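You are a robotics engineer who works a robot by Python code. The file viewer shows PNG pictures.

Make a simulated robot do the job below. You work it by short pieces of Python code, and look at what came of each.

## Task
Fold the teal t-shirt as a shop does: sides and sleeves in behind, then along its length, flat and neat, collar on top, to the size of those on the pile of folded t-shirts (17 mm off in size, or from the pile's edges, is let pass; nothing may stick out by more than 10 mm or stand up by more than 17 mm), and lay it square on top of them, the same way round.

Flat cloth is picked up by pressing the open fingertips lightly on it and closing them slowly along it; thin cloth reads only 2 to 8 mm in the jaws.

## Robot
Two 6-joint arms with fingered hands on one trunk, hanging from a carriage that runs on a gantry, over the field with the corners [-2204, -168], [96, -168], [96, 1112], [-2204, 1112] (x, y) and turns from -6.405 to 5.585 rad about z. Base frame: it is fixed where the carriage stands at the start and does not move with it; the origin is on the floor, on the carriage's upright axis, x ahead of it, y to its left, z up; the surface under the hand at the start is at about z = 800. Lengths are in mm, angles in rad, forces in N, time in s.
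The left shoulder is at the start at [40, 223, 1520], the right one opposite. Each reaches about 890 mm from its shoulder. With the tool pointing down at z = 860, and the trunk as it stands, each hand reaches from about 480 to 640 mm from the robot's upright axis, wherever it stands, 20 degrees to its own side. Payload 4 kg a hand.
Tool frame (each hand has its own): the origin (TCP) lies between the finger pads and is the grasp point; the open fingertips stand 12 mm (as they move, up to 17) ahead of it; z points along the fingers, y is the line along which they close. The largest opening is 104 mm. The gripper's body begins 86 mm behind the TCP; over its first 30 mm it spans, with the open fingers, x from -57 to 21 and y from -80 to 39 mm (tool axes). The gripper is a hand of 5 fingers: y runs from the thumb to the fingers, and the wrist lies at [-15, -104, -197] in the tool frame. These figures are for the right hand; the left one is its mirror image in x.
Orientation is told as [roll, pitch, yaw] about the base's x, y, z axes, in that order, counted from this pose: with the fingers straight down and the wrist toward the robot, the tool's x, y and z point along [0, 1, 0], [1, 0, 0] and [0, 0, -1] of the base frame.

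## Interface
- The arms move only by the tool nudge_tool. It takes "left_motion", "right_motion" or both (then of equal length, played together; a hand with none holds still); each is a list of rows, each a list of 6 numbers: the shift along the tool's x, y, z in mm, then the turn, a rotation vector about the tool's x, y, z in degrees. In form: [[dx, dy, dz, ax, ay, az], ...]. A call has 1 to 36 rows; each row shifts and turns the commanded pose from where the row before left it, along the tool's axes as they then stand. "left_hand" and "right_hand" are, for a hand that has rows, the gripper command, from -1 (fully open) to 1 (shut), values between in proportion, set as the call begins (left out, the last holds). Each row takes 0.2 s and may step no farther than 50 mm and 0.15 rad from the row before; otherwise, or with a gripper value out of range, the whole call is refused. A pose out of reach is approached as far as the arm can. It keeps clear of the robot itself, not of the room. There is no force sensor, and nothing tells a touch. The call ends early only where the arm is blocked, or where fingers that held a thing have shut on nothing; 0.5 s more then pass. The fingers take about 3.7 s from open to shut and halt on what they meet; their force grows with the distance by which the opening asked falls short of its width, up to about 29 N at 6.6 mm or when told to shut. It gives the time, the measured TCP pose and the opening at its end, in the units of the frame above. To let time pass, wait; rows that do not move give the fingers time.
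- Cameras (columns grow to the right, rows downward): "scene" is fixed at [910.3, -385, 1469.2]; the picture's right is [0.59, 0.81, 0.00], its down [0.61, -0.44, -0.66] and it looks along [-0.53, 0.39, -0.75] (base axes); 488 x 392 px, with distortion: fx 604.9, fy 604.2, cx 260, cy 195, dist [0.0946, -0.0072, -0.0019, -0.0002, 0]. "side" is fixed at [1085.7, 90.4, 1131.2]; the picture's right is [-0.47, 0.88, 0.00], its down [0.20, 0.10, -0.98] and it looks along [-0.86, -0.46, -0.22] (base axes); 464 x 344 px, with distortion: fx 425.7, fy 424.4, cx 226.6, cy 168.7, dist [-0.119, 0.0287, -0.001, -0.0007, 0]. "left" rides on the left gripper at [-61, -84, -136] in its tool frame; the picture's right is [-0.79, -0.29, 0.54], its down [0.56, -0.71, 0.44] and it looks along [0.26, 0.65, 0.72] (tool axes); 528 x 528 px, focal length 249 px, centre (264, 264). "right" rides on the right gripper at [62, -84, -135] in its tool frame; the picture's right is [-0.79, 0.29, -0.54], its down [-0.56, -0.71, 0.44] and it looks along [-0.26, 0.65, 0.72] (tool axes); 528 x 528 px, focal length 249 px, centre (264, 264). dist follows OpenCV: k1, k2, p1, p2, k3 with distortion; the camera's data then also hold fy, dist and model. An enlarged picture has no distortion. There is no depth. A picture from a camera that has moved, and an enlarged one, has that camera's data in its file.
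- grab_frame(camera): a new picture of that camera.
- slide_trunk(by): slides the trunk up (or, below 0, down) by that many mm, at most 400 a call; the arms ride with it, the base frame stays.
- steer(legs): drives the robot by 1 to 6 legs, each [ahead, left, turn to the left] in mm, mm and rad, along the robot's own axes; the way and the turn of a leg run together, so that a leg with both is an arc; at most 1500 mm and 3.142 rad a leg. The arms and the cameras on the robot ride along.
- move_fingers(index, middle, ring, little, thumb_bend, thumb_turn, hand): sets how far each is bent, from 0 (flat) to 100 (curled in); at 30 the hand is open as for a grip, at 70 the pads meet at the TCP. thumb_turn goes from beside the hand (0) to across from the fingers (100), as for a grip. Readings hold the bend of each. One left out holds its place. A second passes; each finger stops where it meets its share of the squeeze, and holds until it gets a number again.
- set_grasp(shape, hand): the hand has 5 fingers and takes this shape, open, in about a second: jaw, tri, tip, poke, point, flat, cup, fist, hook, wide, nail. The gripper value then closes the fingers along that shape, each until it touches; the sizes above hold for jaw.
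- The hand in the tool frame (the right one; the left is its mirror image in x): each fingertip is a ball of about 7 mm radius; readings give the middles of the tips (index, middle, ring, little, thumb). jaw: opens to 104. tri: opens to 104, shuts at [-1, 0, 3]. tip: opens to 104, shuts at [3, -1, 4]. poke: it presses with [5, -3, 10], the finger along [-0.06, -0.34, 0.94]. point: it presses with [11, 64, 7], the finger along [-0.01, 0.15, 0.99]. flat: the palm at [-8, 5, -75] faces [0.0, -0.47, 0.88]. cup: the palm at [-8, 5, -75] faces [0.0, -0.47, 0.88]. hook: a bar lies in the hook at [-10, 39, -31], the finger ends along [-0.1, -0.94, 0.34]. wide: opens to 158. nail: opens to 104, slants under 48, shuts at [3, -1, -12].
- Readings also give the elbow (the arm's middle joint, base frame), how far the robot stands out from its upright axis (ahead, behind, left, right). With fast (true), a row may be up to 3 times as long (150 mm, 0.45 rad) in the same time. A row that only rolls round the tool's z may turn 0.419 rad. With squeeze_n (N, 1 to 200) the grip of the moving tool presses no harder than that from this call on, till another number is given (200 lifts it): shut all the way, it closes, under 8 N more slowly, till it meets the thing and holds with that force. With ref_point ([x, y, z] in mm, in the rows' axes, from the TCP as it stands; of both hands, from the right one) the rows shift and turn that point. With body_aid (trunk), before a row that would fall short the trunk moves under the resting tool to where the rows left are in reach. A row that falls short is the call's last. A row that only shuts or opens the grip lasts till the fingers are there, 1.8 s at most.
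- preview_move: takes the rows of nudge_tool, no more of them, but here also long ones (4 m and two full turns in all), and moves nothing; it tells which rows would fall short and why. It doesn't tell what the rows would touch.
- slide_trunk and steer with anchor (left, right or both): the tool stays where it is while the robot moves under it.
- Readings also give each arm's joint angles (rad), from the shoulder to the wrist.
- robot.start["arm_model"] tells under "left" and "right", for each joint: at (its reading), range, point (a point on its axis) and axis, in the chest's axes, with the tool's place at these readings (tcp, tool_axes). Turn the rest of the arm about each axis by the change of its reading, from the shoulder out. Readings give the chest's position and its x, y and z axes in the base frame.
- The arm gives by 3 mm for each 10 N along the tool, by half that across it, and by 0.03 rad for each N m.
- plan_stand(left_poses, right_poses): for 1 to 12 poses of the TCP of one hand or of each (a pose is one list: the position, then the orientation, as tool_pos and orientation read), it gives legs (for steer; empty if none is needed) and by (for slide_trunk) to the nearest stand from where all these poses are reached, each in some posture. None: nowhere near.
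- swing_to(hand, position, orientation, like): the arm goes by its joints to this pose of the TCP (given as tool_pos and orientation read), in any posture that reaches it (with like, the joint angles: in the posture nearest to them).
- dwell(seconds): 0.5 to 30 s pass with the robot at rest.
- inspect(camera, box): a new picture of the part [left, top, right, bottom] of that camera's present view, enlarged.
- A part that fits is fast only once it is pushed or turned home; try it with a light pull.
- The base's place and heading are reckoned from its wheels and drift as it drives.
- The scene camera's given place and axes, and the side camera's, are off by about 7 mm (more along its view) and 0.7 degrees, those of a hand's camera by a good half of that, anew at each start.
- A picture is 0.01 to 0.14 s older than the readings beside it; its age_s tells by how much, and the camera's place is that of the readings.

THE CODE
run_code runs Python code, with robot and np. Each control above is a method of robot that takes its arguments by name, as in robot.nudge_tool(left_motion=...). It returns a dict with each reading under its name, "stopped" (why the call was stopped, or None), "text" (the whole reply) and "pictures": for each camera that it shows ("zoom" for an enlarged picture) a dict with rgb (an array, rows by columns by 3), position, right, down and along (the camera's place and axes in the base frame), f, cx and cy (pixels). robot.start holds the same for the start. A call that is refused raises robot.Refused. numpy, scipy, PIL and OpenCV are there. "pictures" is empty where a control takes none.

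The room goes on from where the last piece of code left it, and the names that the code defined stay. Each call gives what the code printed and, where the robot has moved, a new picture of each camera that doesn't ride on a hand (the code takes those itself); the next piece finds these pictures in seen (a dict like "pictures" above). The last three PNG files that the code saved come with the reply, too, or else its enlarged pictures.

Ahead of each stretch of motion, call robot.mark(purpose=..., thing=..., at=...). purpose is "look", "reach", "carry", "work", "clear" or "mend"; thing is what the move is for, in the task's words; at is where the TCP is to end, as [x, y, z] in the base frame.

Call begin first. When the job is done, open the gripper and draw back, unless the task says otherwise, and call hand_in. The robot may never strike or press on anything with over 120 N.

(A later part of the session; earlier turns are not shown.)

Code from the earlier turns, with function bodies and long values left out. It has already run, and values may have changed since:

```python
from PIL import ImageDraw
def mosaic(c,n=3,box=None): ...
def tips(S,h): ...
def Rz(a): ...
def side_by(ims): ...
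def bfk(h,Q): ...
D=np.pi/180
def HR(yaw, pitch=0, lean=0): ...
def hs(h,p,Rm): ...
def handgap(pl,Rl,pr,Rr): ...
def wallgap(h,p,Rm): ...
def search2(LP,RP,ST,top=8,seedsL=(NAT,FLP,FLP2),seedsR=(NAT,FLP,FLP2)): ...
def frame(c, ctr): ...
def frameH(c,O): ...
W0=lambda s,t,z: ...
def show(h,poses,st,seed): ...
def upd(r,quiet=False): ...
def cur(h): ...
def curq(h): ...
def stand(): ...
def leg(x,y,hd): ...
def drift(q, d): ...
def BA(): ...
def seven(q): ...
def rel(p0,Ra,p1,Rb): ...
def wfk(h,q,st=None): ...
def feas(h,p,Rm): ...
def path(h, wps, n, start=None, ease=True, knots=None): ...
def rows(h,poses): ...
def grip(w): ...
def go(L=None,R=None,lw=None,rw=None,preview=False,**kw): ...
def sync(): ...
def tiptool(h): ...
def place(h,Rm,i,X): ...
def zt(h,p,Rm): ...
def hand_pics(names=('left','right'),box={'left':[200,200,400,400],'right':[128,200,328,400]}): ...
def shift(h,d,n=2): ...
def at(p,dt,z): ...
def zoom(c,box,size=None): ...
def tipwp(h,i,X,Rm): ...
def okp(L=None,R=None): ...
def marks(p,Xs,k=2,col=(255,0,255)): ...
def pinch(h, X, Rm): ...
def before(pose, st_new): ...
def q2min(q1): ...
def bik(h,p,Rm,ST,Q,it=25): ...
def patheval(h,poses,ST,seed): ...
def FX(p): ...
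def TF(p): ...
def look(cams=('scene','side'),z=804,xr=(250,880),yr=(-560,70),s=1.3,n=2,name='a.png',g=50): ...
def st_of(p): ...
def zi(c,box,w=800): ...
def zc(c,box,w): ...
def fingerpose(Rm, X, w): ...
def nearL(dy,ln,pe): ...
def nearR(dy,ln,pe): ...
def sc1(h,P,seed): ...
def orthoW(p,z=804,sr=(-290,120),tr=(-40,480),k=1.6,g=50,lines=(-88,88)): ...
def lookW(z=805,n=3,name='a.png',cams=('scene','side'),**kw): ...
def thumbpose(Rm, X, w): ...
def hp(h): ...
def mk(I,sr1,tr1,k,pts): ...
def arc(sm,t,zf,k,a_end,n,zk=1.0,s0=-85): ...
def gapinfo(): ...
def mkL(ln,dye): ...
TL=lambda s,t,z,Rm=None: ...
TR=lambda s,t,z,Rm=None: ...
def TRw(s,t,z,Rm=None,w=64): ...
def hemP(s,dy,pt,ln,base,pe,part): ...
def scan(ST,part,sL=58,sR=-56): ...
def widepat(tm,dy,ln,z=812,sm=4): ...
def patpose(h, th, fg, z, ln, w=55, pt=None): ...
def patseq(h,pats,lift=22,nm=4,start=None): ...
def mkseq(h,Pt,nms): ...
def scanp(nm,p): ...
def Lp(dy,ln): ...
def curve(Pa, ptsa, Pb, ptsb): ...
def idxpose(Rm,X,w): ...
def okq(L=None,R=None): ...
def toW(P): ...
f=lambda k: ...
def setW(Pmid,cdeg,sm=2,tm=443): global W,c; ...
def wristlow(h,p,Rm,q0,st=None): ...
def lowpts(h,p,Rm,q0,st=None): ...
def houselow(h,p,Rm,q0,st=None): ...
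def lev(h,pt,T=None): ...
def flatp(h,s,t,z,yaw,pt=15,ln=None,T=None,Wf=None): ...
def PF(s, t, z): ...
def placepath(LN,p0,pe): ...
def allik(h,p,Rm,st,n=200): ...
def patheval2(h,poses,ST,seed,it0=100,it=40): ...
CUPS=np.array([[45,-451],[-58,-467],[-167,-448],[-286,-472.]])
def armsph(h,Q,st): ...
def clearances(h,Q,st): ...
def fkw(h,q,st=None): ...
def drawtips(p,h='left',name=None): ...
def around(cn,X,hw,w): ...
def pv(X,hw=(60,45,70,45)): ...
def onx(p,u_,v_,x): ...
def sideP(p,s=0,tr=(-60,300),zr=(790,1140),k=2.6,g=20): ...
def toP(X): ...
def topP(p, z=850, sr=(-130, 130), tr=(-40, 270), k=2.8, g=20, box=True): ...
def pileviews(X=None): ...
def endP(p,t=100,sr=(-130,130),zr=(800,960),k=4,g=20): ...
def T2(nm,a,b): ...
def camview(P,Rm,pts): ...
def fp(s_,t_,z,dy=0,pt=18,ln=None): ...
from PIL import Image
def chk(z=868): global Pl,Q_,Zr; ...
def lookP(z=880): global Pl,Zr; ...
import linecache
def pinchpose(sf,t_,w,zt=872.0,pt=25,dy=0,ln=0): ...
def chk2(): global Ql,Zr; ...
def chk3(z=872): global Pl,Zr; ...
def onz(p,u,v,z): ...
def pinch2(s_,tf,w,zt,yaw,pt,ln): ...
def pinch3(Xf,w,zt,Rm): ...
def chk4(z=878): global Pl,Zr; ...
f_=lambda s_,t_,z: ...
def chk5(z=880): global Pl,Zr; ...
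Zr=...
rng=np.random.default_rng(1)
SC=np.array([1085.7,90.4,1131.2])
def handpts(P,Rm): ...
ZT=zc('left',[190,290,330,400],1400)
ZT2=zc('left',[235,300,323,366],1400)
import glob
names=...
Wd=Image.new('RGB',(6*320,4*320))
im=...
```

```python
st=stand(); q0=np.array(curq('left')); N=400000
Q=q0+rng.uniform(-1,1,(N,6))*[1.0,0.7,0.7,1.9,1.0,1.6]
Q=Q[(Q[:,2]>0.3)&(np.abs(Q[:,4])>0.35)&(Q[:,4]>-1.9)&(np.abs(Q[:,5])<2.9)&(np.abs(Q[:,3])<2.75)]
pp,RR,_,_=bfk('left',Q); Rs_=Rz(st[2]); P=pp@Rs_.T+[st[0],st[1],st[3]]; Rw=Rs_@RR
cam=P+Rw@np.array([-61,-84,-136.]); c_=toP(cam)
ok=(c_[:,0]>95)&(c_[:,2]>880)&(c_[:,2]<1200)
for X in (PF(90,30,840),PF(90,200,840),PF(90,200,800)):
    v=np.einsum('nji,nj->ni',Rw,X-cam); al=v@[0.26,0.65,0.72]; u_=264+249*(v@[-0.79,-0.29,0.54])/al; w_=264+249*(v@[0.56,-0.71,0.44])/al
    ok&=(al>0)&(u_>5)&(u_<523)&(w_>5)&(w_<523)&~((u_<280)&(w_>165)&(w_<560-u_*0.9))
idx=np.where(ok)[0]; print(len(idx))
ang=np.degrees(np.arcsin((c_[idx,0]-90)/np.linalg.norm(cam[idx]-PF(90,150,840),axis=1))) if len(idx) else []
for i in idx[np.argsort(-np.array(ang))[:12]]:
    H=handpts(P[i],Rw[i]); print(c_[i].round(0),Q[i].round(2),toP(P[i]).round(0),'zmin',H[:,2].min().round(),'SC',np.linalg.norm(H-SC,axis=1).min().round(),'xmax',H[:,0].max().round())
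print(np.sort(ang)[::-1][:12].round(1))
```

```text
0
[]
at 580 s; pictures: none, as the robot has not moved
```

```python
def search(N=1200000,smin=60,st=None,seed=0):
    st=stand() if st is None else st
    rg=np.random.default_rng(seed)
    Q=rg.uniform([-0.6,0.6,0.25,-2.7,-1.9,-2.9],[1.6,1.9,1.2,2.7,-0.3,2.9],(N,6))
    pp,RR,_,_=bfk('left',Q); Rs_=Rz(st[2]); P=pp@Rs_.T+[st[0],st[1],st[3]]; Rw=Rs_@RR
    cam=P+Rw@np.array([-61,-84,-136.]); c_=toP(cam)
    ok=(c_[:,0]>smin)&(c_[:,2]>860)&(c_[:,2]<1150)
    for X in (PF(90,30,840),PF(100,200,850),PF(100,200,800)):
        v=np.einsum('nji,nj->ni',Rw,X-cam); al=v@[0.26,0.65,0.72]; u_=264+249*(v@[-0.79,-0.29,0.54])/al; w_=264+249*(v@[0.56,-0.71,0.44])/al
        ok&=(al>0)&(u_>5)&(u_<523)&(w_>5)&(w_<523)&~((u_<280)&(w_>165)&(w_<560-u_*0.9))
    return Q[ok],P[ok],Rw[ok],c_[ok]
Qs_,Ps_,Rws,cs_=search(); print(len(Qs_))
sc=(85-cs_[:,0])/np.maximum(-cs_[:,1],1)
for i in np.argsort(sc)[:25]:
    H=handpts(Ps_[i],Rws[i]); print(cs_[i].round(0),Qs_[i].round(2),toP(Ps_[i]).round(0),'zmin',H[:,2].min().round(),'SC',np.linalg.norm(H-SC,axis=1).min().round(),'xmax',H[:,0].max().round())
```

```text
98
[  72. -272. 1142.] [ 0.74  1.33  0.34  2.32 -0.79  1.94] [ 136. -117. 1175.] zmin 1084.0 SC 68.0 xmax 1152.0
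[  71. -302. 1127.] [ 0.67  1.28  0.36  1.29 -1.    2.12] [ 107. -189. 1003.] zmin 905.0 SC 92.0 xmax 1084.0
[  72. -261. 1124.] [ 0.7   1.21  0.41  1.07 -0.97  2.18] [ 112. -165.  988.] zmin 895.0 SC 59.0 xmax 1094.0
[  70. -316. 1134.] [ 0.52  1.31  0.45  1.32 -0.99  2.31] [ 113. -210. 1007.] zmin 910.0 SC 106.0 xmax 1085.0
[  73. -249. 1148.] [ 1.    1.17  0.27  0.68 -1.17  2.09] [  87. -178.  993.] zmin 914.0 SC 54.0 xmax 1067.0
[  73. -241. 1149.] [ 1.02  1.17  0.29  0.71 -1.23  2.11] [  80. -162.  997.] zmin 915.0 SC 50.0 xmax 1064.0
[  68. -315. 1143.] [ 0.8   1.28  0.29  0.93 -1.2   2.  ] [  77. -243.  988.] zmin 909.0 SC 106.0 xmax 1044.0
[  65. -352. 1143.] [ 0.21  1.41  0.46  1.63 -0.99  2.12] [  98. -255. 1006.] zmin 914.0 SC 131.0 xmax 1061.0
[  67. -324. 1128.] [ 0.26  1.36  0.5   1.65 -0.87  2.12] [ 110. -214. 1004.] zmin 905.0 SC 114.0 xmax 1082.0
[  71. -246. 1119.] [ 0.75  1.19  0.35  1.01 -0.98  1.93] [ 100. -165.  972.] zmin 887.0 SC 53.0 xmax 1085.0
[  67. -298. 1140.] [ 0.82  1.26  0.41  1.6  -0.43  2.62] [ 188. -177. 1148.] zmin 1053.0 SC 41.0 xmax 1186.0
[  65. -317. 1142.] [ 0.22  1.32  0.57  1.25 -0.67  2.44] [ 143. -237. 1012.] zmin 917.0 SC 109.0 xmax 1109.0
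[  66. -303. 1146.] [ 0.1   1.44  0.67  1.67 -0.94  2.45] [  99. -195. 1018.] zmin 922.0 SC 97.0 xmax 1075.0
[  64. -329. 1149.] [ 0.02  1.4   0.61  1.59 -0.57  2.3 ] [ 142. -238. 1027.] zmin 929.0 SC 109.0 xmax 1108.0
[  67. -273. 1115.] [ 0.89  1.25  0.35  1.76 -0.56  2.57] [ 176. -143. 1134.] zmin 1044.0 SC 58.0 xmax 1171.0
[  65. -306. 1124.] [ 0.1   1.4   0.61  1.63 -0.98  2.2 ] [  84. -214.  981.] zmin 892.0 SC 99.0 xmax 1056.0
[  62. -337. 1138.] [ 0.6   1.41  0.39  2.2  -0.56  2.52] [ 175. -213. 1170.] zmin 1084.0 SC 62.0 xmax 1161.0
[  69. -234. 1136.] [ 0.83  1.18  0.49  1.55 -0.39  2.62] [ 180. -105. 1150.] zmin 1055.0 SC 49.0 xmax 1195.0
[  64. -310. 1132.] [ 0.58  1.41  0.29  2.47 -1.04  2.12] [ 109. -149. 1166.] zmin 1077.0 SC 80.0 xmax 1098.0
[  64. -310. 1128.] [ 0.68  1.21  0.3   1.05 -0.62  2.17] [ 152. -225. 1008.] zmin 910.0 SC 103.0 xmax 1121.0
[  66. -274. 1149.] [ 0.59  1.35  0.39  2.67 -0.69  1.69] [ 137. -125. 1195.] zmin 1109.0 SC 75.0 xmax 1167.0
[  67. -266. 1145.] [ 0.58  1.29  0.61  1.77 -0.32  2.73] [ 180. -139. 1168.] zmin 1076.0 SC 63.0 xmax 1190.0
[  65. -282. 1139.] [ 0.76  1.25  0.25  1.08 -0.85  1.59] [ 113. -212.  990.] zmin 910.0 SC 79.0 xmax 1106.0
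[  62. -333. 1149.] [-0.22  1.5   0.6   2.02 -0.63  2.01] [ 118. -240. 1017.] zmin 924.0 SC 116.0 xmax 1088.0
[  65. -275. 1124.] [ 0.46  1.39  0.43  2.57 -0.86  2.14] [ 116. -115. 1160.] zmin 1071.0 SC 74.0 xmax 1115.0
at 580 s; pictures: none, as the robot has not moved
```

```python
print(stand(),CUPS, PF(0,0,0), PF(0,-185,0), PF(85,190,0))
def maxs(st,t_,z,yaw,pt_,ln):
    Rm=HR(yaw,pt_,ln); best=None; q=np.array([[0.6,0.6,1.0,0.0,-0.9,0.6]])
    for s_ in range(-60,170,10):
        r_=bik('left',PF(s_,t_,z),Rm,[st],q.copy(),60 if best is None else 25)
        if r_['err'][0]<1 and r_['q'][0,2]>0.28: best=(s_,r_['q'][0].round(2).tolist(),round(float(r_['sv'][0])),round(float(clearances('left',r_['q'],st)[1][0]))); q=r_['q']
        elif best is not None: break
    return best
for hd,cz in ((-57.7,1250),(-57.7,1120),(-75,1250),(-75,1120),(-88,1120)):
    st=np.array([96.4,-164,hd*D,cz]); print('stand',hd,cz)
    for t_,ori in ((110,(0,25,0)),(110,(-15,30,0)),(110,(-15,45,0)),(190,(-15,30,0)),(190,(-15,45,0)),(195,(-50,20,25)),(195,(-40,30,20))):
        print('   ',t_,ori,maxs(st,t_,880,*ori))
```

```text
[  96.5   -164.      -1.007 1250.   ] [[  45. -451.]
 [ -58. -467.]
 [-167. -448.]
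 [-286. -472.]] [1020. -150.    0.] [980.589  30.753   0.   ] [1143.525 -317.531    0.   ]
stand -57.7 1250
    110 (0, 25, 0) (20, [0.74, 0.62, 0.47, -0.49, -0.49, 1.11], 32, 99)
    110 (-15, 30, 0) (30, [0.68, 0.67, 0.49, -0.16, -0.21, 0.73], 20, 101)
    110 (-15, 45, 0) (10, [0.45, 0.8, 0.55, -2.14, -0.18, 2.89], 17, 84)
    190 (-15, 30, 0) (-10, [0.8, 0.56, 0.35, -0.7, -0.2, 1.17], 10, 98)
    190 (-15, 45, 0) (-10, [0.72, 0.67, 0.32, -2.35, -0.24, 2.89], 17, 83)
    195 (-50, 20, 25) (-10, [0.91, 0.57, 0.41, 0.33, -0.33, -0.45], 19, 96)
    195 (-40, 30, 20) (-10, [0.8, 0.55, 0.35, -0.46, -0.07, 0.55], 2, 100)
stand -57.7 1120
    110 (0, 25, 0) (70, [1.09, 0.69, 0.33, -0.34, -0.55, 0.74], 18, 99)
    110 (-15, 30, 0) (80, [0.99, 0.76, 0.47, 0.21, -0.43, 0.2], 25, 101)
    110 (-15, 45, 0) (60, [0.6, 0.8, 0.68, -0.61, -0.16, 1.26], 10, 38)
    190 (-15, 30, 0) (40, [1.06, 0.62, 0.4, -0.13, -0.41, 0.46], 25, 101)
    190 (-15, 45, 0) (50, [0.93, 0.78, 0.32, -2.36, -0.01, 2.8], 5, 78)
    195 (-50, 20, 25) (30, [1.16, 0.64, 0.39, 0.34, -0.55, -0.58], 15, 96)
    195 (-40, 30, 20) (40, [1.03, 0.64, 0.48, 0.19, -0.39, -0.19], 29, 102)
stand -75 1250
    110 (0, 25, 0) (60, [0.36, 0.98, 0.44, -0.12, -0.39, 1.25], 24, 99)
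    110 (-15, 30, 0) (40, [-0.06, 1.08, 0.56, -0.73, -0.08, 2.11], 2, 101)
    110 (-15, 45, 0) (20, [-0.24, 1.09, 0.65, -1.41, -0.39, 2.92], 25, 85)
    190 (-15, 30, 0) (30, [0.45, 0.91, 0.35, -0.45, -0.11, 1.37], 5, 94)
    190 (-15, 45, 0) (10, [0.17, 0.98, 0.48, -1.67, -0.3, 2.81], 19, 79)
    195 (-50, 20, 25) (30, [0.55, 0.97, 0.48, 0.83, -0.3, -0.5], 12, 96)
    195 (-40, 30, 20) (0, [0.14, 0.97, 0.64, -0.63, -0.11, 1.42], 5, 87)
stand -75 1120
    110 (0, 25, 0) (100, [0.6, 1.12, 0.49, 0.17, -0.57, 0.77], 17, 99)
    110 (-15, 30, 0) (110, [0.49, 1.19, 0.49, 0.73, -0.35, 0.25], 11, 101)
    110 (-15, 45, 0) None
    190 (-15, 30, 0) (40, [-1.04, 1.77, 0.81, -0.2, -0.21, 2.74], 12, 101)
    190 (-15, 45, 0) (30, [-1.09, 1.74, 0.93, -0.41, -0.59, 2.96], 39, 88)
    195 (-50, 20, 25) (60, [0.65, 1.11, 0.62, 0.78, -0.56, -0.45], 20, 96)
    195 (-40, 30, 20) (80, [0.72, 1.07, 0.49, 0.67, -0.35, -0.27], 14, 102)
stand -88 1120
    110 (0, 25, 0) None
    110 (-15, 30, 0) None
    110 (-15, 45, 0) None
    190 (-15, 30, 0) (90, [-0.25, 1.35, 0.48, 0.79, -0.16, 0.96], 6, 101)
    190 (-15, 45, 0) None
    195 (-50, 20, 25) None
    195 (-40, 30, 20) None
at 580 s; pictures: none, as the robot has not moved
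```

```python
PR,RRr=cur('right')
for hd,cz in ((-70,1120),(-73,1120),(-73,1090)):
    st=np.array([96.4,-164,hd*D,cz]); q=np.array([curq('right')])
    for u in np.linspace(0,1,6)[1:]:
        s_=stand()*(1-u)+st*u; r_=bik('right',PR,RRr,[s_],q.copy(),60); q=r_['q']
    print(hd,cz,q.round(2),r_['err'].round(1),r_['marg'].round(2),[c.round(0) for c in clearances('right',q,st)[:4]], r_['ps'][0].round(0).tolist())
def search2(st,N=1200000,smin=100,seed=0,zr=(860,1350)):
    rg=np.random.default_rng(seed)
    Q=rg.uniform([-0.6,0.6,0.3,-2.7,-1.9,-2.9],[2.2,1.9,1.0,2.7,-0.3,2.9],(N,6))
    pp,RR,_,_=bfk('left',Q); Rs_=Rz(st[2]); P=pp@Rs_.T+[st[0],st[1],st[3]]; Rw=Rs_@RR
    cam=P+Rw@np.array([-61,-84,-136.]); c_=toP(cam)
    ok=(c_[:,0]>smin)&(c_[:,2]>zr[0])&(c_[:,2]<zr[1])
    for X in (PF(90,30,840),PF(100,200,850),PF(100,200,800)):
        v=np.einsum('nji,nj->ni',Rw,X-cam); al=v@[0.26,0.65,0.72]; u_=264+249*(v@[-0.79,-0.29,0.54])/al; w_=264+249*(v@[0.56,-0.71,0.44])/al
        ok&=(al>0)&(u_>5)&(u_<523)&(w_>5)&(w_<523)&~((u_<280)&(w_>165)&(w_<560-u_*0.9))
    return Q[ok],P[ok],Rw[ok],c_[ok]
st=np.array([96.4,-164,-73*D,1120.])
Qs_,Ps_,Rws,cs_=search2(st,smin=95); print(len(Qs_))
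ang=np.degrees(np.arcsin((cs_[:,0]-90)/np.linalg.norm(cs_-[90,150,840],axis=1))); n=0
for i in np.argsort(-ang):
    H=handpts(Ps_[i],Rws[i])
    if np.linalg.norm(H-SC,axis=1).min()>130 and H[:,2].min()>920:
        print(ang[i].round(1),cs_[i].round(0),Qs_[i].round(2),toP(Ps_[i]).round(0),'zmin',H[:,2].min().round(),'SC',np.linalg.norm(H-SC,axis=1).min().round(),'xmax',H[:,0].max().round()); n+=1
        if n>14: break
```

```text
-70 1120 [[-0.66 -0.15  2.51 -1.86  1.45  2.28]] [85.3] [0.] [array([141.]), array([-30.]), array([-7.]), array([-8.])] [[-33.0, -254.0, 1120.0], [-99.0, -278.0, 1120.0], [-114.0, -87.0, 832.0], [-87.0, -187.0, 830.0], [-37.0, -365.0, 947.0], [18.0, -362.0, 941.0]]
-73 1120 [[-0.6  -0.26  2.51 -1.88  1.59  2.28]] [71.4] [-0.13] [array([139.]), array([-31.]), array([-9.]), array([-17.])] [[-38.0, -247.0, 1120.0], [-105.0, -267.0, 1120.0], [-70.0, -85.0, 829.0], [-55.0, -188.0, 831.0], [-35.0, -367.0, 956.0], [20.0, -363.0, 951.0]]
-73 1090 [[-0.48 -0.28  2.51 -1.91  1.67  2.46]] [93.5] [-0.19] [array([114.]), array([-77.]), array([-28.]), array([-20.])] [[-38.0, -247.0, 1090.0], [-105.0, -267.0, 1090.0], [-50.0, -118.0, 783.0], [-37.0, -220.0, 798.0], [-26.0, -385.0, 942.0], [29.0, -379.0, 936.0]]
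0
at 580 s; pictures: none, as the robot has not moved
```

```python
Qs_,Ps_,Rws,cs_=search2(st,smin=60); print(len(Qs_), cs_[:,0].max() if len(Qs_) else None)
ang=np.degrees(np.arcsin((cs_[:,0]-90)/np.linalg.norm(cs_-[90,150,840],axis=1))); n=0
for i in np.argsort(-ang):
    H=handpts(Ps_[i],Rws[i])
    if np.linalg.norm(H-SC,axis=1).min()>110 and H[:,2].min()>920:
        print(ang[i].round(1),cs_[i].round(0),Qs_[i].round(2),toP(Ps_[i]).round(0),'zmin',H[:,2].min().round(),'SC',np.linalg.norm(H-SC,axis=1).min().round()); n+=1
        if n>8: break
qr=np.array(curq('right')); rg=np.random.default_rng(0)
Q=qr+rg.uniform(-1,1,(300000,6))*[0.9,0.9,0.5,0.9,0.7,0.9]
lo=np.array([-1.12,-0.15,0.1,-2.8,-1.95,-2.95]); hi=np.array([2.9,2.5,2.47,2.8,1.95,2.95]); Q=Q[((Q>lo)&(Q<hi)).all(1)]
wall,tab,cup,body,pp,RR=clearances('right',Q,st)
cam=pp+RR@np.array([62,-84,-135.]); v=PF(0,100,880)-cam; vt=np.einsum('nji,nj->ni',RR,v); al=vt@[-0.26,0.65,0.72]
u_=264+249*(vt@[-0.79,0.29,-0.54])/al; w_=264+249*(vt@[-0.56,-0.71,0.44])/al
ok=(wall>60)&(tab>90)&(cup>50)&(body>35); print(ok.sum())
ok2=ok&(al>0)&(u_>60)&(u_<250)&(w_>60)&(w_<470); print(ok2.sum())
cost=np.abs(Q-qr).sum(1)+np.abs(cam[:,2]-1000)/150
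for i in np.where(ok2)[0][np.argsort(cost[ok2])[:8]]: print(Q[i].round(2),toP(cam[i]).round(0),int(u_[i]),int(w_[i]),[int(x[i]) for x in (wall,tab,cup,body)])
```

```text
868 86.16906846346988
-0.9 [  83. -113. 1154.] [-0.46  1.73  0.41  1.94 -0.94  2.27] [125. -62. 996.] zmin 921.0 SC 115.0
-1.0 [  83.  -99. 1164.] [ 1.01  1.48  0.44  1.68 -0.93  2.05] [ 110.   69. 1149.] zmin 1045.0 SC 131.0
-1.1 [  82.  -93. 1168.] [-0.4   1.72  0.44  1.82 -0.89  2.1 ] [ 130.  -57. 1007.] zmin 943.0 SC 138.0
-1.6 [  75. -185. 1238.] [ 1.72  1.46  0.46  1.04 -1.08  2.07] [ 122.  -20. 1237.] zmin 1137.0 SC 120.0
-1.7 [  75. -187. 1246.] [ 0.79  1.69  0.49  1.91 -0.87  2.23] [ 123.  -22. 1247.] zmin 1147.0 SC 126.0
-1.7 [  76. -152. 1207.] [ 0.68  1.67  0.4   2.12 -1.09  1.99] [  83.   18. 1188.] zmin 1084.0 SC 110.0
-1.7 [  78.  -87. 1191.] [ 0.98  1.49  0.54  1.6  -1.02  2.18] [  94.   80. 1161.] zmin 1055.0 SC 151.0
-1.7 [  78.  -95. 1165.] [ 0.51  1.48  0.47  0.93 -0.88  2.  ] [ 152.  -48. 1018.] zmin 949.0 SC 135.0
-1.8 [  78.  -85. 1152.] [ 0.12  1.59  0.55  1.27 -1.14  2.1 ] [108. -60. 985.] zmin 928.0 SC 143.0
0
0
at 580 s; pictures: none, as the robot has not moved
```

```python
print([int(x[0]) for x in clearances('right',qr[None],stand())[:4]])
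Q=rg.uniform(lo,[1.8,2.0,2.47,2.8,1.95,2.95],(900000,6))
wall,tab,cup,body,pp,RR=clearances('right',Q,st)
cam=pp+RR@np.array([62,-84,-135.]); v=PF(0,100,880)-cam; vt=np.einsum('nji,nj->ni',RR,v); al=vt@[-0.26,0.65,0.72]
u_=264+249*(vt@[-0.79,0.29,-0.54])/al; w_=264+249*(vt@[-0.56,-0.71,0.44])/al
ok=(wall>60)&(tab>80)&(cup>50)&(body>25)&(Q[:,1]>q2min(Q[:,0])+0.05); print(ok.sum())
ok2=ok&(al>0)&(u_>40)&(u_<250)&(w_>40)&(w_<490); print(ok2.sum())
cost=np.abs(Q-qr)@[1.5,1.5,1,0.6,0.6,0.4]
for m in (ok,ok2,ok2&(cam[:,2]<1100)&(cam[:,0]>50)):
    print('--')
    for i in np.where(m)[0][np.argsort(cost[m])[:7]]: print(Q[i].round(2),cam[i].round(0),toP(cam[i]).round(0),int(u_[i]),int(w_[i]),[int(x[i]) for x in (wall,tab,cup,body)])
```

```text
[171, 102, 61, 33]
39143
855
--
[-0.96  1.48  0.1  -2.19  1.71  0.44] [-735. -363. 1078.] [-1761.  -166.  1078.] -2196 5691 [99, 85, 164, 356]
[-1.1   1.43  0.11 -1.55  1.65 -0.97] [-811. -364.  974.] [-1835.  -181.   974.] 1002 463 [78, 80, 169, 353]
[-0.92  1.28  0.1  -0.16  0.    1.86] [-780. -424.  925.] [-1817.  -116.   925.] 270 240 [85, 102, 161, 342]
[-0.93  1.27  0.11 -0.58 -0.22  2.23] [-791. -425.  907.] [-1828.  -117.   907.] 212 246 [76, 85, 162, 342]
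[-1.08  1.13  0.17  0.07 -0.23  2.06] [-806. -328.  902.] [-1822.  -215.   902.] 220 183 [187, 80, 184, 329]
[-1.09  1.27  0.13 -0.46 -0.14  2.35] [-793. -409.  920.] [-1827.  -133.   920.] 231 237 [96, 98, 175, 342]
[-1.11  1.28  0.12 -0.78 -0.47  0.83] [-820. -305.  979.] [-1831.  -241.   979.] 141 194 [84, 118, 175, 343]
--
[ 1.14  1.53  2.37 -1.06  1.06  2.24] [-152. -383. 1244.] [-1195.   -22.  1244.] 231 73 [89, 265, 198, 91]
[ 1.41  1.36  2.42 -1.15  1.02  2.05] [-147. -378. 1259.] [-1188.   -26.  1259.] 229 77 [74, 265, 187, 26]
[ 1.13  1.5   2.28 -0.8   1.18  2.32] [-175. -363. 1273.] [-1213.   -46.  1273.] 208 150 [80, 265, 193, 63]
[ 1.07  1.63  2.38 -0.82  1.2   2.7 ] [-151. -325. 1262.] [-1181.   -78.  1262.] 209 107 [99, 265, 204, 59]
[ 1.07  1.54  2.27 -0.66  0.59  1.04] [-155. -457. 1324.] [-1213.    49.  1324.] 218 55 [72, 265, 198, 45]
[ 1.18  1.66  2.35 -0.78  1.07  2.35] [-164. -331. 1270.] [-1195.   -76.  1270.] 205 117 [126, 265, 207, 49]
[ 0.69  1.88  2.46 -0.43  0.43  2.05] [ -91. -375. 1258.] [-1134.   -17.  1258.] 116 159 [60, 265, 213, 65]
--
at 580 s; pictures: none, as the robot has not moved
```

```python
Q=qr+rg.uniform(-1,1,(700000,6))*[1.2,1.2,0.5,1.3,0.9,1.4]
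Q=Q[((Q>lo)&(Q<hi)).all(1)&(Q[:,1]>q2min(Q[:,0])+0.05)]
for cz in (1195,1170,1150,1130):
    st=np.array([96.4,-164,-72*D,cz])
    wall,tab,cup,body,pp,RR=clearances('right',Q,st)
    cam=pp+RR@np.array([62,-84,-135.]); v=PF(0,100,880)-cam; vt=np.einsum('nji,nj->ni',RR,v); al=vt@[-0.26,0.65,0.72]
    u_=264+249*(vt@[-0.79,0.29,-0.54])/al; w_=264+249*(vt@[-0.56,-0.71,0.44])/al
    ok=(wall>50)&(tab>35)&(cup>30)&(body>20); ok2=ok&(al>0)&(u_>40)&(u_<250)&(w_>40)&(w_<490)
    cost=np.abs(Q-qr)@[1.5,1.5,1,0.6,0.6,0.4]; print(cz,ok.sum(),ok2.sum(),'now',[int(x[0]) for x in clearances('right',qr[None],st)[:4]])
    for i in np.where(ok2)[0][np.argsort(cost[ok2])[:3]]: print('   ',Q[i].round(2),cam[i].round(0),toP(cam[i]).round(0),int(u_[i]),int(w_[i]),[int(x[i]) for x in (wall,tab,cup,body)])
```

```text
1195 649 248 now [163, 47, 45, 33]
    [-1.03 -0.02  2.46 -1.7   0.96  1.77] [  -3. -238.  967.] [-1019.  -132.   967.] 126 187 [149, 70, 44, 24]
    [-1.05  0.02  2.42 -1.51  0.84  1.39] [ -16. -249.  941.] [-1033.  -124.   941.] 100 166 [136, 58, 37, 41]
    [-0.94  0.02  2.38 -1.45  1.01  1.26] [ -18. -265.  928.] [-1039.  -108.   928.] 128 208 [157, 47, 45, 25]
1170 116 29 now [163, 22, 30, 33]
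    [-0.93 -0.07  2.45 -1.44  0.73  0.91] [  -2. -310.  906.] [-1032.   -62.   906.] 51 43 [91, 45, 36, 52]
    [-1.07  0.19  2.43 -1.54  1.08  0.93] [ -61. -239.  883.] [-1076.  -143.   883.] 233 227 [217, 37, 71, 26]
    [-0.89 -0.04  2.45 -1.1   0.99  2.35] [ -56. -297. 1028.] [-1083.   -86.  1028.] 156 441 [77, 37, 50, 30]
1150 0 0 now [163, 2, 22, 33]
1130 0 0 now [163, -17, 19, 33]
at 580 s; pictures: none, as the robot has not moved
```

```python
stN=np.array([96.4,-164,-72*D,1110.]); st0=stand()
Q=rg.uniform([0.2,0.9,1.6,-2.6,0.4,0.3],[1.6,2.0,2.46,0.2,1.9,2.9],(500000,6))
wall,tab,cup,body,pp,RR=clearances('right',Q,stN)
cam=pp+RR@np.array([62,-84,-135.]); v=PF(0,100,880)-cam; vt=np.einsum('nji,nj->ni',RR,v); al=vt@[-0.26,0.65,0.72]
u_=264+249*(vt@[-0.79,0.29,-0.54])/al; w_=264+249*(vt@[-0.56,-0.71,0.44])/al
yx=cam[:,1]+(96-cam[:,0])*v[:,1]/v[:,0]; zx=cam[:,2]+(96-cam[:,0])*v[:,2]/v[:,0]
ok=(wall>50)&(tab>60)&(cup>45)&(body>25)&(al>0)&(u_>40)&(u_<245)&(w_>40)&(w_<490)&((yx<-365)|(zx<935)); print(ok.sum())
cost=np.abs(Q-qr)@[1.5,1.5,1,0.6,0.6,0.4]+(cam[:,2]-1000)/60
uu=np.linspace(0,1,25)[:,None]
for i in np.where(ok)[0][np.argsort(cost[ok])[:10]]:
    Pq=qr*(1-uu)+Q[i]*uu; c=clearances('right',Pq,st0)[:4]
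    print(Q[i].round(2),cam[i].round(0),toP(cam[i]).round(0),int(u_[i]),int(w_[i]),[int(x[i]) for x in (wall,tab,cup,body)],'path',[int(x.min()) for x in c])
for st in (stN,np.array([96.4,-164,-72*D,1185.]),np.array([96.4,-164,-66*D,1110.])):
    print(st.round(2)); q=np.array([[0.7,1.0,0.7,0.5,-0.6,0.2]])
    for nm,X,ori in (('corner',(66,186,884),(-27,22,8)),('tip',(35,205,880),(-10,25,0)),('mid',(0,130,985),(-20,25,5)),('land',(-75,68,915),(-15,20,5)),('seam',(85,108,876),(-15,25,0)),('home',(10,145,880),(-10,25,0))):
        r_=bik('left',PF(*X),HR(*ori),[st],q.copy(),80); q=r_['q']
        print('   ',nm,q[0].round(2),'err %.1f sv %.0f marg %.2f'%(r_['err'][0],r_['sv'][0],r_['marg'][0]),'tab',int(clearances('left',q,st)[1][0]),'elbow z',r_['ps'][0][2:4,2].round(0))
```

```text
1486
[ 0.9   1.41  2.45 -1.03  0.87  1.87] [-120. -429. 1191.] [-1173.    30.  1191.] 234 158 [50, 239, 157, 61] path [-81, 89, 7, 17]
[ 0.87  1.54  2.44 -1.14  0.73  2.1 ] [-110. -429. 1195.] [-1163.    32.  1195.] 211 93 [54, 255, 181, 101] path [-78, 92, 10, 23]
[ 0.99  1.4   2.42 -0.98  1.05  2.2 ] [-136. -395. 1207.] [-1181.    -7.  1207.] 231 158 [52, 243, 159, 60] path [-88, 86, 5, 14]
[ 0.98  1.48  2.44 -1.17  0.88  2.28] [-115. -407. 1200.] [-1164.     9.  1200.] 207 94 [68, 255, 172, 94] path [-82, 89, 8, 20]
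[ 0.75  1.7   2.45 -0.78  0.68  1.61] [-120. -430. 1206.] [-1174.    31.  1206.] 244 158 [51, 255, 198, 66] path [-76, 97, 18, 17]
[ 0.85  1.64  2.43 -1.03  0.67  1.97] [-115. -427. 1206.] [-1168.    29.  1206.] 220 96 [58, 255, 193, 98] path [-80, 94, 13, 23]
[ 1.08  1.46  2.4  -1.2   1.02  2.42] [-126. -398. 1216.] [-1172.    -2.  1216.] 202 62 [66, 255, 173, 100] path [-89, 86, 3, 20]
[ 0.93  1.55  2.43 -0.99  0.74  1.97] [-118. -414. 1213.] [-1168.    16.  1213.] 206 122 [66, 255, 186, 69] path [-79, 91, 9, 20]
[ 0.8   1.61  2.45 -0.66  0.72  1.7 ] [-121. -410. 1214.] [-1170.    11.  1214.] 203 187 [50, 255, 191, 34] path [-76, 95, 14, 14]
[ 0.82  1.68  2.4  -0.95  0.69  1.94] [-121. -428. 1215.] [-1174.    29.  1215.] 219 99 [51, 255, 196, 105] path [-87, 94, 14, 23]
[  96.4  -164.     -1.26 1110.  ]
    corner [ 1.05  0.99  0.35  0.41 -0.57 -0.13] err 0.2 sv 6 marg 0.32 tab 100 elbow z [1042. 1018.]
    tip [ 0.63  0.98  0.78  0.12 -0.72  0.71] err 0.0 sv 44 marg 0.74 tab 98 elbow z [972. 959.]
    mid [-0.28  1.72  1.55  0.83 -0.76  1.19] err 175.0 sv 39 marg 0.85 tab 162 elbow z [1151. 1129.]
    land [-0.31  1.68  2.26  1.16 -1.56  1.84] err 343.2 sv 20 marg 0.26 tab 4 elbow z [1137. 1104.]
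    seam [ 0.33  1.21  0.76  0.64 -0.52  0.52] err 0.0 sv 23 marg 0.73 tab 94 elbow z [1004.  988.]
    home [-0.18  1.36  1.22  0.37 -0.72  1.34] err 10.9 sv 13 marg 0.98 tab 92 elbow z [1035. 1008.]
[  96.4  -164.     -1.26 1185.  ]
    corner [ 1.32  0.91  0.03  0.5  -0.27 -0.48] err 26.9 sv 20 marg 0.00 tab 182 elbow z [1161. 1120.]
    tip [ 0.64  1.12  0.6   2.86  0.59 -2.68] err 178.5 sv 37 marg 0.00 tab 117 elbow z [1082. 1066.]
    mid [-0.12  1.6   1.42  2.86  0.46 -1.79] err 229.5 sv 11 marg 0.00 tab 190 elbow z [1191. 1181.]
    land [ 0.09  1.34  2.05  2.76  1.37 -1.78] err 387.4 sv 46 marg 0.10 tab 195 elbow z [1111. 1124.]
    seam [-1.15  1.92  0.84  2.54  0.16  0.23] err 238.6 sv 14 marg 0.00 tab 139 elbow z [1205. 1169.]
    home [-1.15  2.07  0.03  2.86 -1.81 -0.47] err 368.3 sv 14 marg 0.00 tab 205 elbow z [1224. 1268.]
[  96.4  -164.     -1.15 1110.  ]
    corner [ 1.47  0.81  0.03  0.2  -0.38 -0.3 ] err 15.8 sv 19 marg 0.00 tab 167 elbow z [1116. 1082.]
    tip [ 0.91  0.79  0.6  -0.06 -0.66  0.58] err 0.1 sv 40 marg 0.56 tab 98 elbow z [985. 966.]
    mid [ 0.3   1.27  1.33  0.49 -0.95  0.72] err 0.0 sv 24 marg 1.06 tab 162 elbow z [1022. 1033.]
    land [ 0.24  1.04  1.89  0.54 -1.53  0.81] err 190.0 sv 36 marg 0.48 tab 86 elbow z [947. 973.]
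    seam [ 0.78  0.99  0.6   0.44 -0.58  0.23] err 0.1 sv 27 marg 0.57 tab 94 elbow z [998. 981.]
    home [ 0.4   1.    1.12  0.18 -0.85  0.84] err 0.0 sv 57 marg 1.09 tab 85 elbow z [951. 946.]
at 580 s; pictures: none, as the robot has not moved
```

```python
def ikbest(P,Rm,st,seeds=None):
    S0=np.array([[0.7,1.0,0.7,0.3,-0.6,0.5],[0.3,1.0,1.1,0.2,-0.8,0.8],[0.0,1.0,1.4,0.1,-0.9,1.2],[0.5,0.8,0.6,-0.2,-0.5,1.0],[-0.3,1.1,1.5,0.0,-0.8,1.5],[0.2,1.1,0.9,0.8,-0.4,0.2]]) if seeds is None else np.array(seeds,float)
    r_=bik('left',P,Rm,[st]*len(S0),S0.copy(),80); sc=np.where((r_['err']<1)&(r_['q'][:,4]<0),np.minimum(r_['marg']/0.2,r_['sv']/30),-r_['err']); i=sc.argmax()
    return r_['q'][i],sc[i],r_['sv'][i]
PL=[('band',(44,188,886),(-10,25,0)),('corner',(64,184,886),(-25,25,5)),('up',(35,181,925),(-10,25,0)),('a',(5,156,960),(-10,22,0)),('b',(-30,127,962),(-10,20,0)),('land',(-70,93,912),(-10,18,0)),('seam',(78,100,876),(-15,25,0)),('seam2',(92,116,868),(-15,25,0)),('home',(10,145,880),(-5,25,0))]
for hd in (-70,-76):
  for cz in (1170,1250,1330,1400):
    st=np.array([96.4,-164,hd*D,cz]); print(hd,cz,[(nm,round(float(ikbest(PF(*X),HR(*ori),st)[1]),1)) for nm,X,ori in PL])
Q=qr+rg.uniform(-1,1,(400000,6))*[0.15,0.3,0.15,0.6,0.5,0.7]; Q=Q[((Q>lo)&(Q<[3,3,2.48,3,2,3])).all(1)&(Q[:,1]>q2min(Q[:,0])+0.05)]
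st=np.array([96.4,-164,-74*D,1170.]); wall,tab,cup,body,pp,RR=clearances('right',Q,st)
cam=pp+RR@np.array([62,-84,-135.]); v=PF(0,100,880)-cam; vt=np.einsum('nji,nj->ni',RR,v); al=vt@[-0.26,0.65,0.72]
u_=264+249*(vt@[-0.79,0.29,-0.54])/al; w_=264+249*(vt@[-0.56,-0.71,0.44])/al
sc=np.where((u_>50)&(u_<235)&(w_>50)&(w_<480)&(al>0),np.minimum(np.minimum(tab,cup),body+22),-99)
for i in np.argsort(-sc)[:5]: print(Q[i].round(2),cam[i].round(0),int(u_[i]),int(w_[i]),[int(x[i]) for x in (wall,tab,cup,body)])
```

```text
-70 1170 [('band', 1.2), ('corner', -9.0), ('up', 1.6), ('a', 1.4), ('b', -93.9), ('land', -213.9), ('seam', 0.8), ('seam2', -15.3), ('home', 1.8)]
-70 1250 [('band', -14.4), ('corner', -37.0), ('up', 1.2), ('a', 1.7), ('b', 0.3), ('land', -57.4), ('seam', -21.6), ('seam2', -39.2), ('home', 1.8)]
-70 1330 [('band', -84.6), ('corner', -59.4), ('up', -26.5), ('a', 1.7), ('b', 1.8), ('land', 1.8), ('seam', -47.6), ('seam2', -70.6), ('home', -64.4)]
-70 1400 [('band', -84.3), ('corner', -102.2), ('up', -67.6), ('a', -2.1), ('b', 1.6), ('land', 1.6), ('seam', -87.2), ('seam2', -114.3), ('home', -43.8)]
-76 1170 [('band', 1.2), ('corner', 0.5), ('up', 1.0), ('a', -132.1), ('b', -303.1), ('land', -245.7), ('seam', 0.5), ('seam2', -1.6), ('home', -4.8)]
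-76 1250 [('band', -10.5), ('corner', -33.6), ('up', 1.2), ('a', -5.6), ('b', -306.4), ('land', -259.2), ('seam', -11.7), ('seam2', -35.1), ('home', 1.6)]
-76 1330 [('band', -78.0), ('corner', -55.8), ('up', -12.9), ('a', 1.4), ('b', 0.6), ('land', 0.4), ('seam', -48.0), ('seam2', -65.9), ('home', 0.1)]
-76 1400 [('band', -74.2), ('corner', -95.2), ('up', -61.5), ('a', 0.8), ('b', 1.5), ('land', 1.5), ('seam', -81.3), ('seam2', -101.2), ('home', -54.7)]
[-0.97  0.02  2.48 -0.97  0.83  2.09] [ -66. -285. 1025.] 60 475 [63, 53, 60, 30]
[-1.    0.22  2.47 -1.05  0.81  2.26] [ -77. -284. 1025.] 133 382 [87, 52, 54, 38]
[-1.03  0.24  2.48 -1.7   1.03  1.65] [ -49. -223.  927.] 222 184 [215, 51, 55, 33]
[-1.1   0.26  2.48 -1.69  1.07  1.76] [ -57. -202.  940.] 234 188 [238, 51, 77, 32]
[-1.    0.19  2.47 -1.05  0.79  2.16] [ -69. -281. 1020.] 102 385 [82, 51, 58, 31]
at 580 s; pictures: none, as the robot has not moved
```

```python
for hd in (-72,-74,-76):
    st=np.array([96.4,-164,hd*D,1170.])
    for yaw in (-3,-12):
        print(hd,yaw,[(p,ikbest(*pinch3((54,190),8,882,HR(yaw,p,0)),st)[0][2].round(2),round(float(ikbest(*pinch3((54,190),8,882,HR(yaw,p,0)),st)[1]),1)) for p in (12,16,20,24)])
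QR=np.array([-1.06,0.24,2.46,-1.68,1.04,1.68])
for st in (stand(),np.array([96.4,-164,-74*D,1250.]),np.array([96.4,-164,-74*D,1170.])):
    print([int(x.min()) for x in clearances('right',qr*(1-uu)+QR*uu,st)[:4]],[int(x.min()) for x in clearances('right',QR[None],st)[:4]])
```

```text
-72 -3 [(12, np.float64(0.03), -26.5), (16, np.float64(0.14), -2.7), (20, np.float64(0.46), 0.8), (24, np.float64(0.58), 1.2)]
-72 -12 [(12, np.float64(0.03), -17.8), (16, np.float64(0.31), 0.2), (20, np.float64(0.57), 0.9), (24, np.float64(0.67), 1.2)]
-74 -3 [(12, np.float64(0.03), -14.3), (16, np.float64(0.33), 0.3), (20, np.float64(0.55), 0.9), (24, np.float64(0.64), 1.2)]
-74 -12 [(12, np.float64(0.47), -16.9), (16, np.float64(0.46), 0.5), (20, np.float64(0.64), 1.0), (24, np.float64(0.72), 1.2)]
-76 -3 [(12, np.float64(0.05), -14.5), (16, np.float64(0.45), 0.6), (20, np.float64(0.61), 1.0), (24, np.float64(0.69), 1.2)]
-76 -12 [(12, np.float64(0.18), -8.9), (16, np.float64(0.55), 0.7), (20, np.float64(0.69), 1.0), (24, np.float64(0.76), 1.1)]
[171, 102, 60, 32] [178, 126, 64, 35]
[161, 102, 89, 32] [223, 126, 95, 35]
[161, 22, 30, 32] [223, 46, 62, 35]
at 580 s; pictures: none, as the robot has not moved
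```

```python
stN=np.array([96.4,-164,-74*D,1170.]); Rb=HR(-10,22,0); Xb=(54,189)
HV=pinch3(Xb,34,884+70,Rb); qh,sc_,_=ikbest(*HV,stN); print(qh.round(2),sc_)
qa=np.array(curq('left')); n=16; uu_=np.arange(1,n+1)/n; uu_=0.55*uu_+0.45*(3*uu_**2-2*uu_**3)
sync()
L=[fkw('left',qa*(1-u)+qh*u) for u in uu_]; R=[fkw('right',np.array(curq('right'))*(1-u)+QR*u) for u in uu_]
print('lowest',min(handpts(*p)[:,2].min() for p in L), 'SC',min(np.linalg.norm(handpts(*p)-SC,axis=1).min() for p in L), L[-1][0].round())
if okp(L,R):
    robot.mark(purpose='mend',thing='far side panel of the teal t-shirt, hanging over the pile edge',at=list(map(float,HV[0])))
    upd(robot.set_grasp(shape='jaw',hand='left'),quiet=True)
    go(L,R,lw=34)
    r=upd(robot.steer(legs=[[0,0,float(stN[2]-stand()[2])]])); sync()
    print(r['text'][:300])
    Pl=TF(mosaic('left',2)); side_by([Image.fromarray(Pl['rgb']).resize((900,900),Image.BICUBIC),topP(Pl,880,sr=(-120,150),k=3.3)]).save('n1.png'); print(toP(Pl['position']),toP(cur('left')[0]))
```

```text
[-0.71  1.75  1.05  0.71 -0.44  1.66] 1.3172909799595733
lowest 1045.9612629814865 SC 48.04907190056528 [1094.  -34. 1046.]
t 584.5 stopped None base [97.7, -167.0, -1.011] chest [96.5, -163.9, 1250.4] hd -57.70
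  left [1092.8, -34.6, 1045.4] [ -0.2 -21.9   6.2] w 35.5 q [ 0.34  1.19  0.98  0.39 -0.83  0.82]
  right [122.6, -275.9, 941.0] [ 10.8 -35.9   5.4] w 96.0 q [-1.06  0.24  2.46 -1.68  1.04  1.68]
   left meas-cmd [-0.7 -0.5 -0.6] [-0.2  0.1 -0.2] tips [[1116.8, -39.9, 1050.4], [1115.5, -22.1, 1051.9], [1113.1, -4.0, 1054.5], [1071.7, -37.6, 1033.5]]
   right meas-cmd [ 0.1 -0.2 -0. ] [0.3 0.  0. ] tips [[182.8, -259.8, 1018.6], [199.3, -281.8, 1016.0], [194.7, -307.9, 1010.5], [134.5, -244.7, 1018.5]]
t 585.9 stopped None base [96.5, -160.9, -1.291] chest [96.4, -163.9, 1250.4] hd -73.78
  left [1089.6, -315.3, 1045.6] [ -0.2 -21.8  -9.8] w 35.5 q [ 0.34  1.19  0.98  0.39 -0.83  0.82]
  right [90.6, -278.4, 940.9] [ 10.8 -35.9 -10.7] w 96.0 q [-1.06  0.24  2.46 -1.68  1.04  1.68]
time_s: 585.9
left_tool_pos: [1089.6, -315.3, 1045.6]
left_orientation: [-0.003, -0.38, -0.171]
left_grip_width: 35.5
left_shape: jaw
left_bend: [57.0, 57.0, 57.0, 57.0, 57.0, 100.0]
left_fingertips: [[-7.8, 23.5, 4.1], [10.0, 24.6, 2.8], [28.2, 25.2, 0.2], [47.4, 25.0, -12.5], [-0.7, -24.2, 3.1]]
l
[-110.818  181.552 1144.963] [  32.788  176.333 1045.6  ]
at 586 s; pictures: scene, side, n1.png
```

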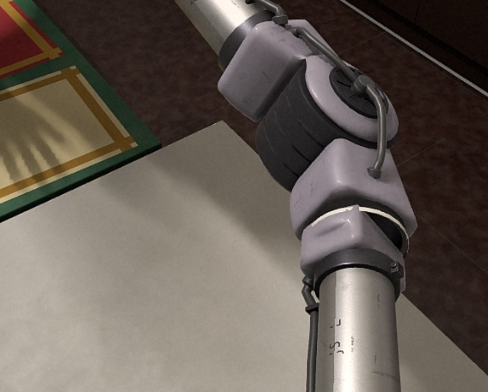

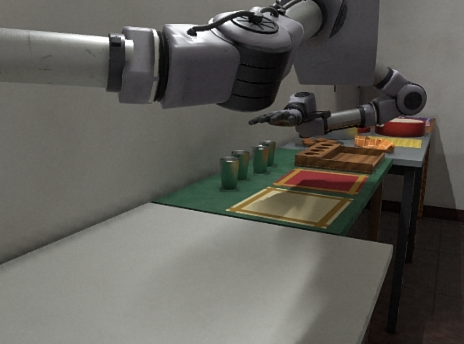

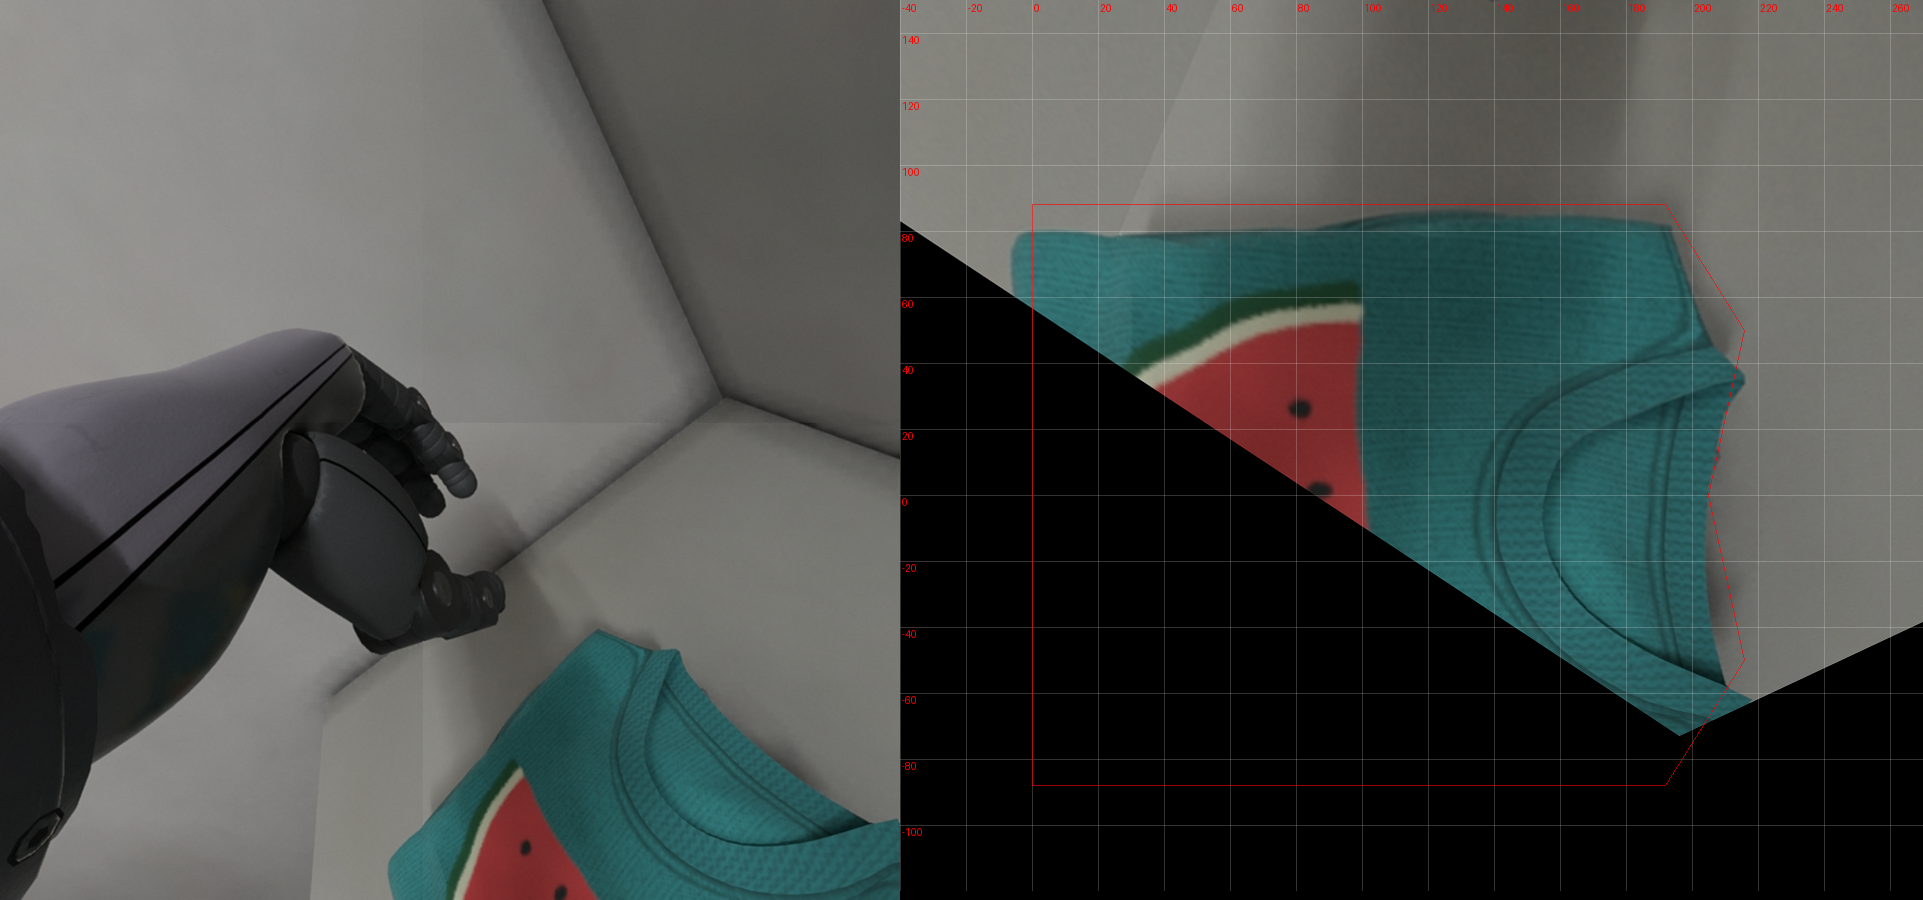

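```python
print([int(x[0]) for x in clearances('right',np.array([curq('right')]),stN)[:4]])
r=upd(robot.slide_trunk(by=-80.0)); sync()
A=pinch3(Xb,34,884.5,Rb)
L=path('left',[(A[0]+[0,0,16],Rb),A],10,knots=[0,.65,1])
e=patheval2('left',L,[stand()],curq('left')); print(e['score'],e['dq'],e['Q'][-1].round(2))
if okp(L):
    robot.mark(purpose='reach',thing='far collar band of the teal t-shirt',at=list(map(float,A[0])))
    r=go(L); print(toP(tips(r,'left')).round(1).tolist())
    chk2(); print(toP(Zr['position']))
```

```text
[223, 45, 62, 35]
t 587.5 stopped None base [96.5, -160.9, -1.291] chest [96.5, -164.1, 1170.5] hd -73.81
  left [1089.7, -316.1, 966.2] [ -0.2 -21.9  -9.9] w 35.5 q [ 0.34  1.19  0.98  0.4  -0.83  0.82]
  right [90.7, -278.6, 861.5] [ 10.8 -35.9 -10.7] w 96.0 q [-1.06  0.24  2.46 -1.68  1.04  1.68]
[1.091] [0.019] [[ 0.37  1.07  0.84  0.27 -0.69  0.83]]
t 589.9 stopped None base [96.5, -160.9, -1.291] chest [96.4, -164.0, 1170.6] hd -73.81
  left [1089.3, -318.8, 895.8] [ -0.2 -21.9  -9.9] w 35.5 q [ 0.36  1.07  0.85  0.28 -0.69  0.84]
  right [90.7, -278.7, 861.1] [ 10.8 -35.9 -10.7] w 96.0 q [-1.06  0.24  2.46 -1.68  1.04  1.68]
   left meas-cmd [-0.5  0.3 -0.7] [-0.1  0.1  0. ] tips [[1110.9, -330.5, 900.8], [1114.5, -313.1, 902.3], [1117.3, -295.1, 904.9], [1068.2, -315.8, 883.9]]
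[[50.4, 195.7, 900.8], [57.6, 179.5, 902.3], [64.2, 162.5, 904.9], [66.9, 142.8, 916.6], [11.8, 172.3, 883.9]]
[-1062.205  -161.882   928.966]
at 590 s; pictures: scene, side, n1.png, n2.png
```

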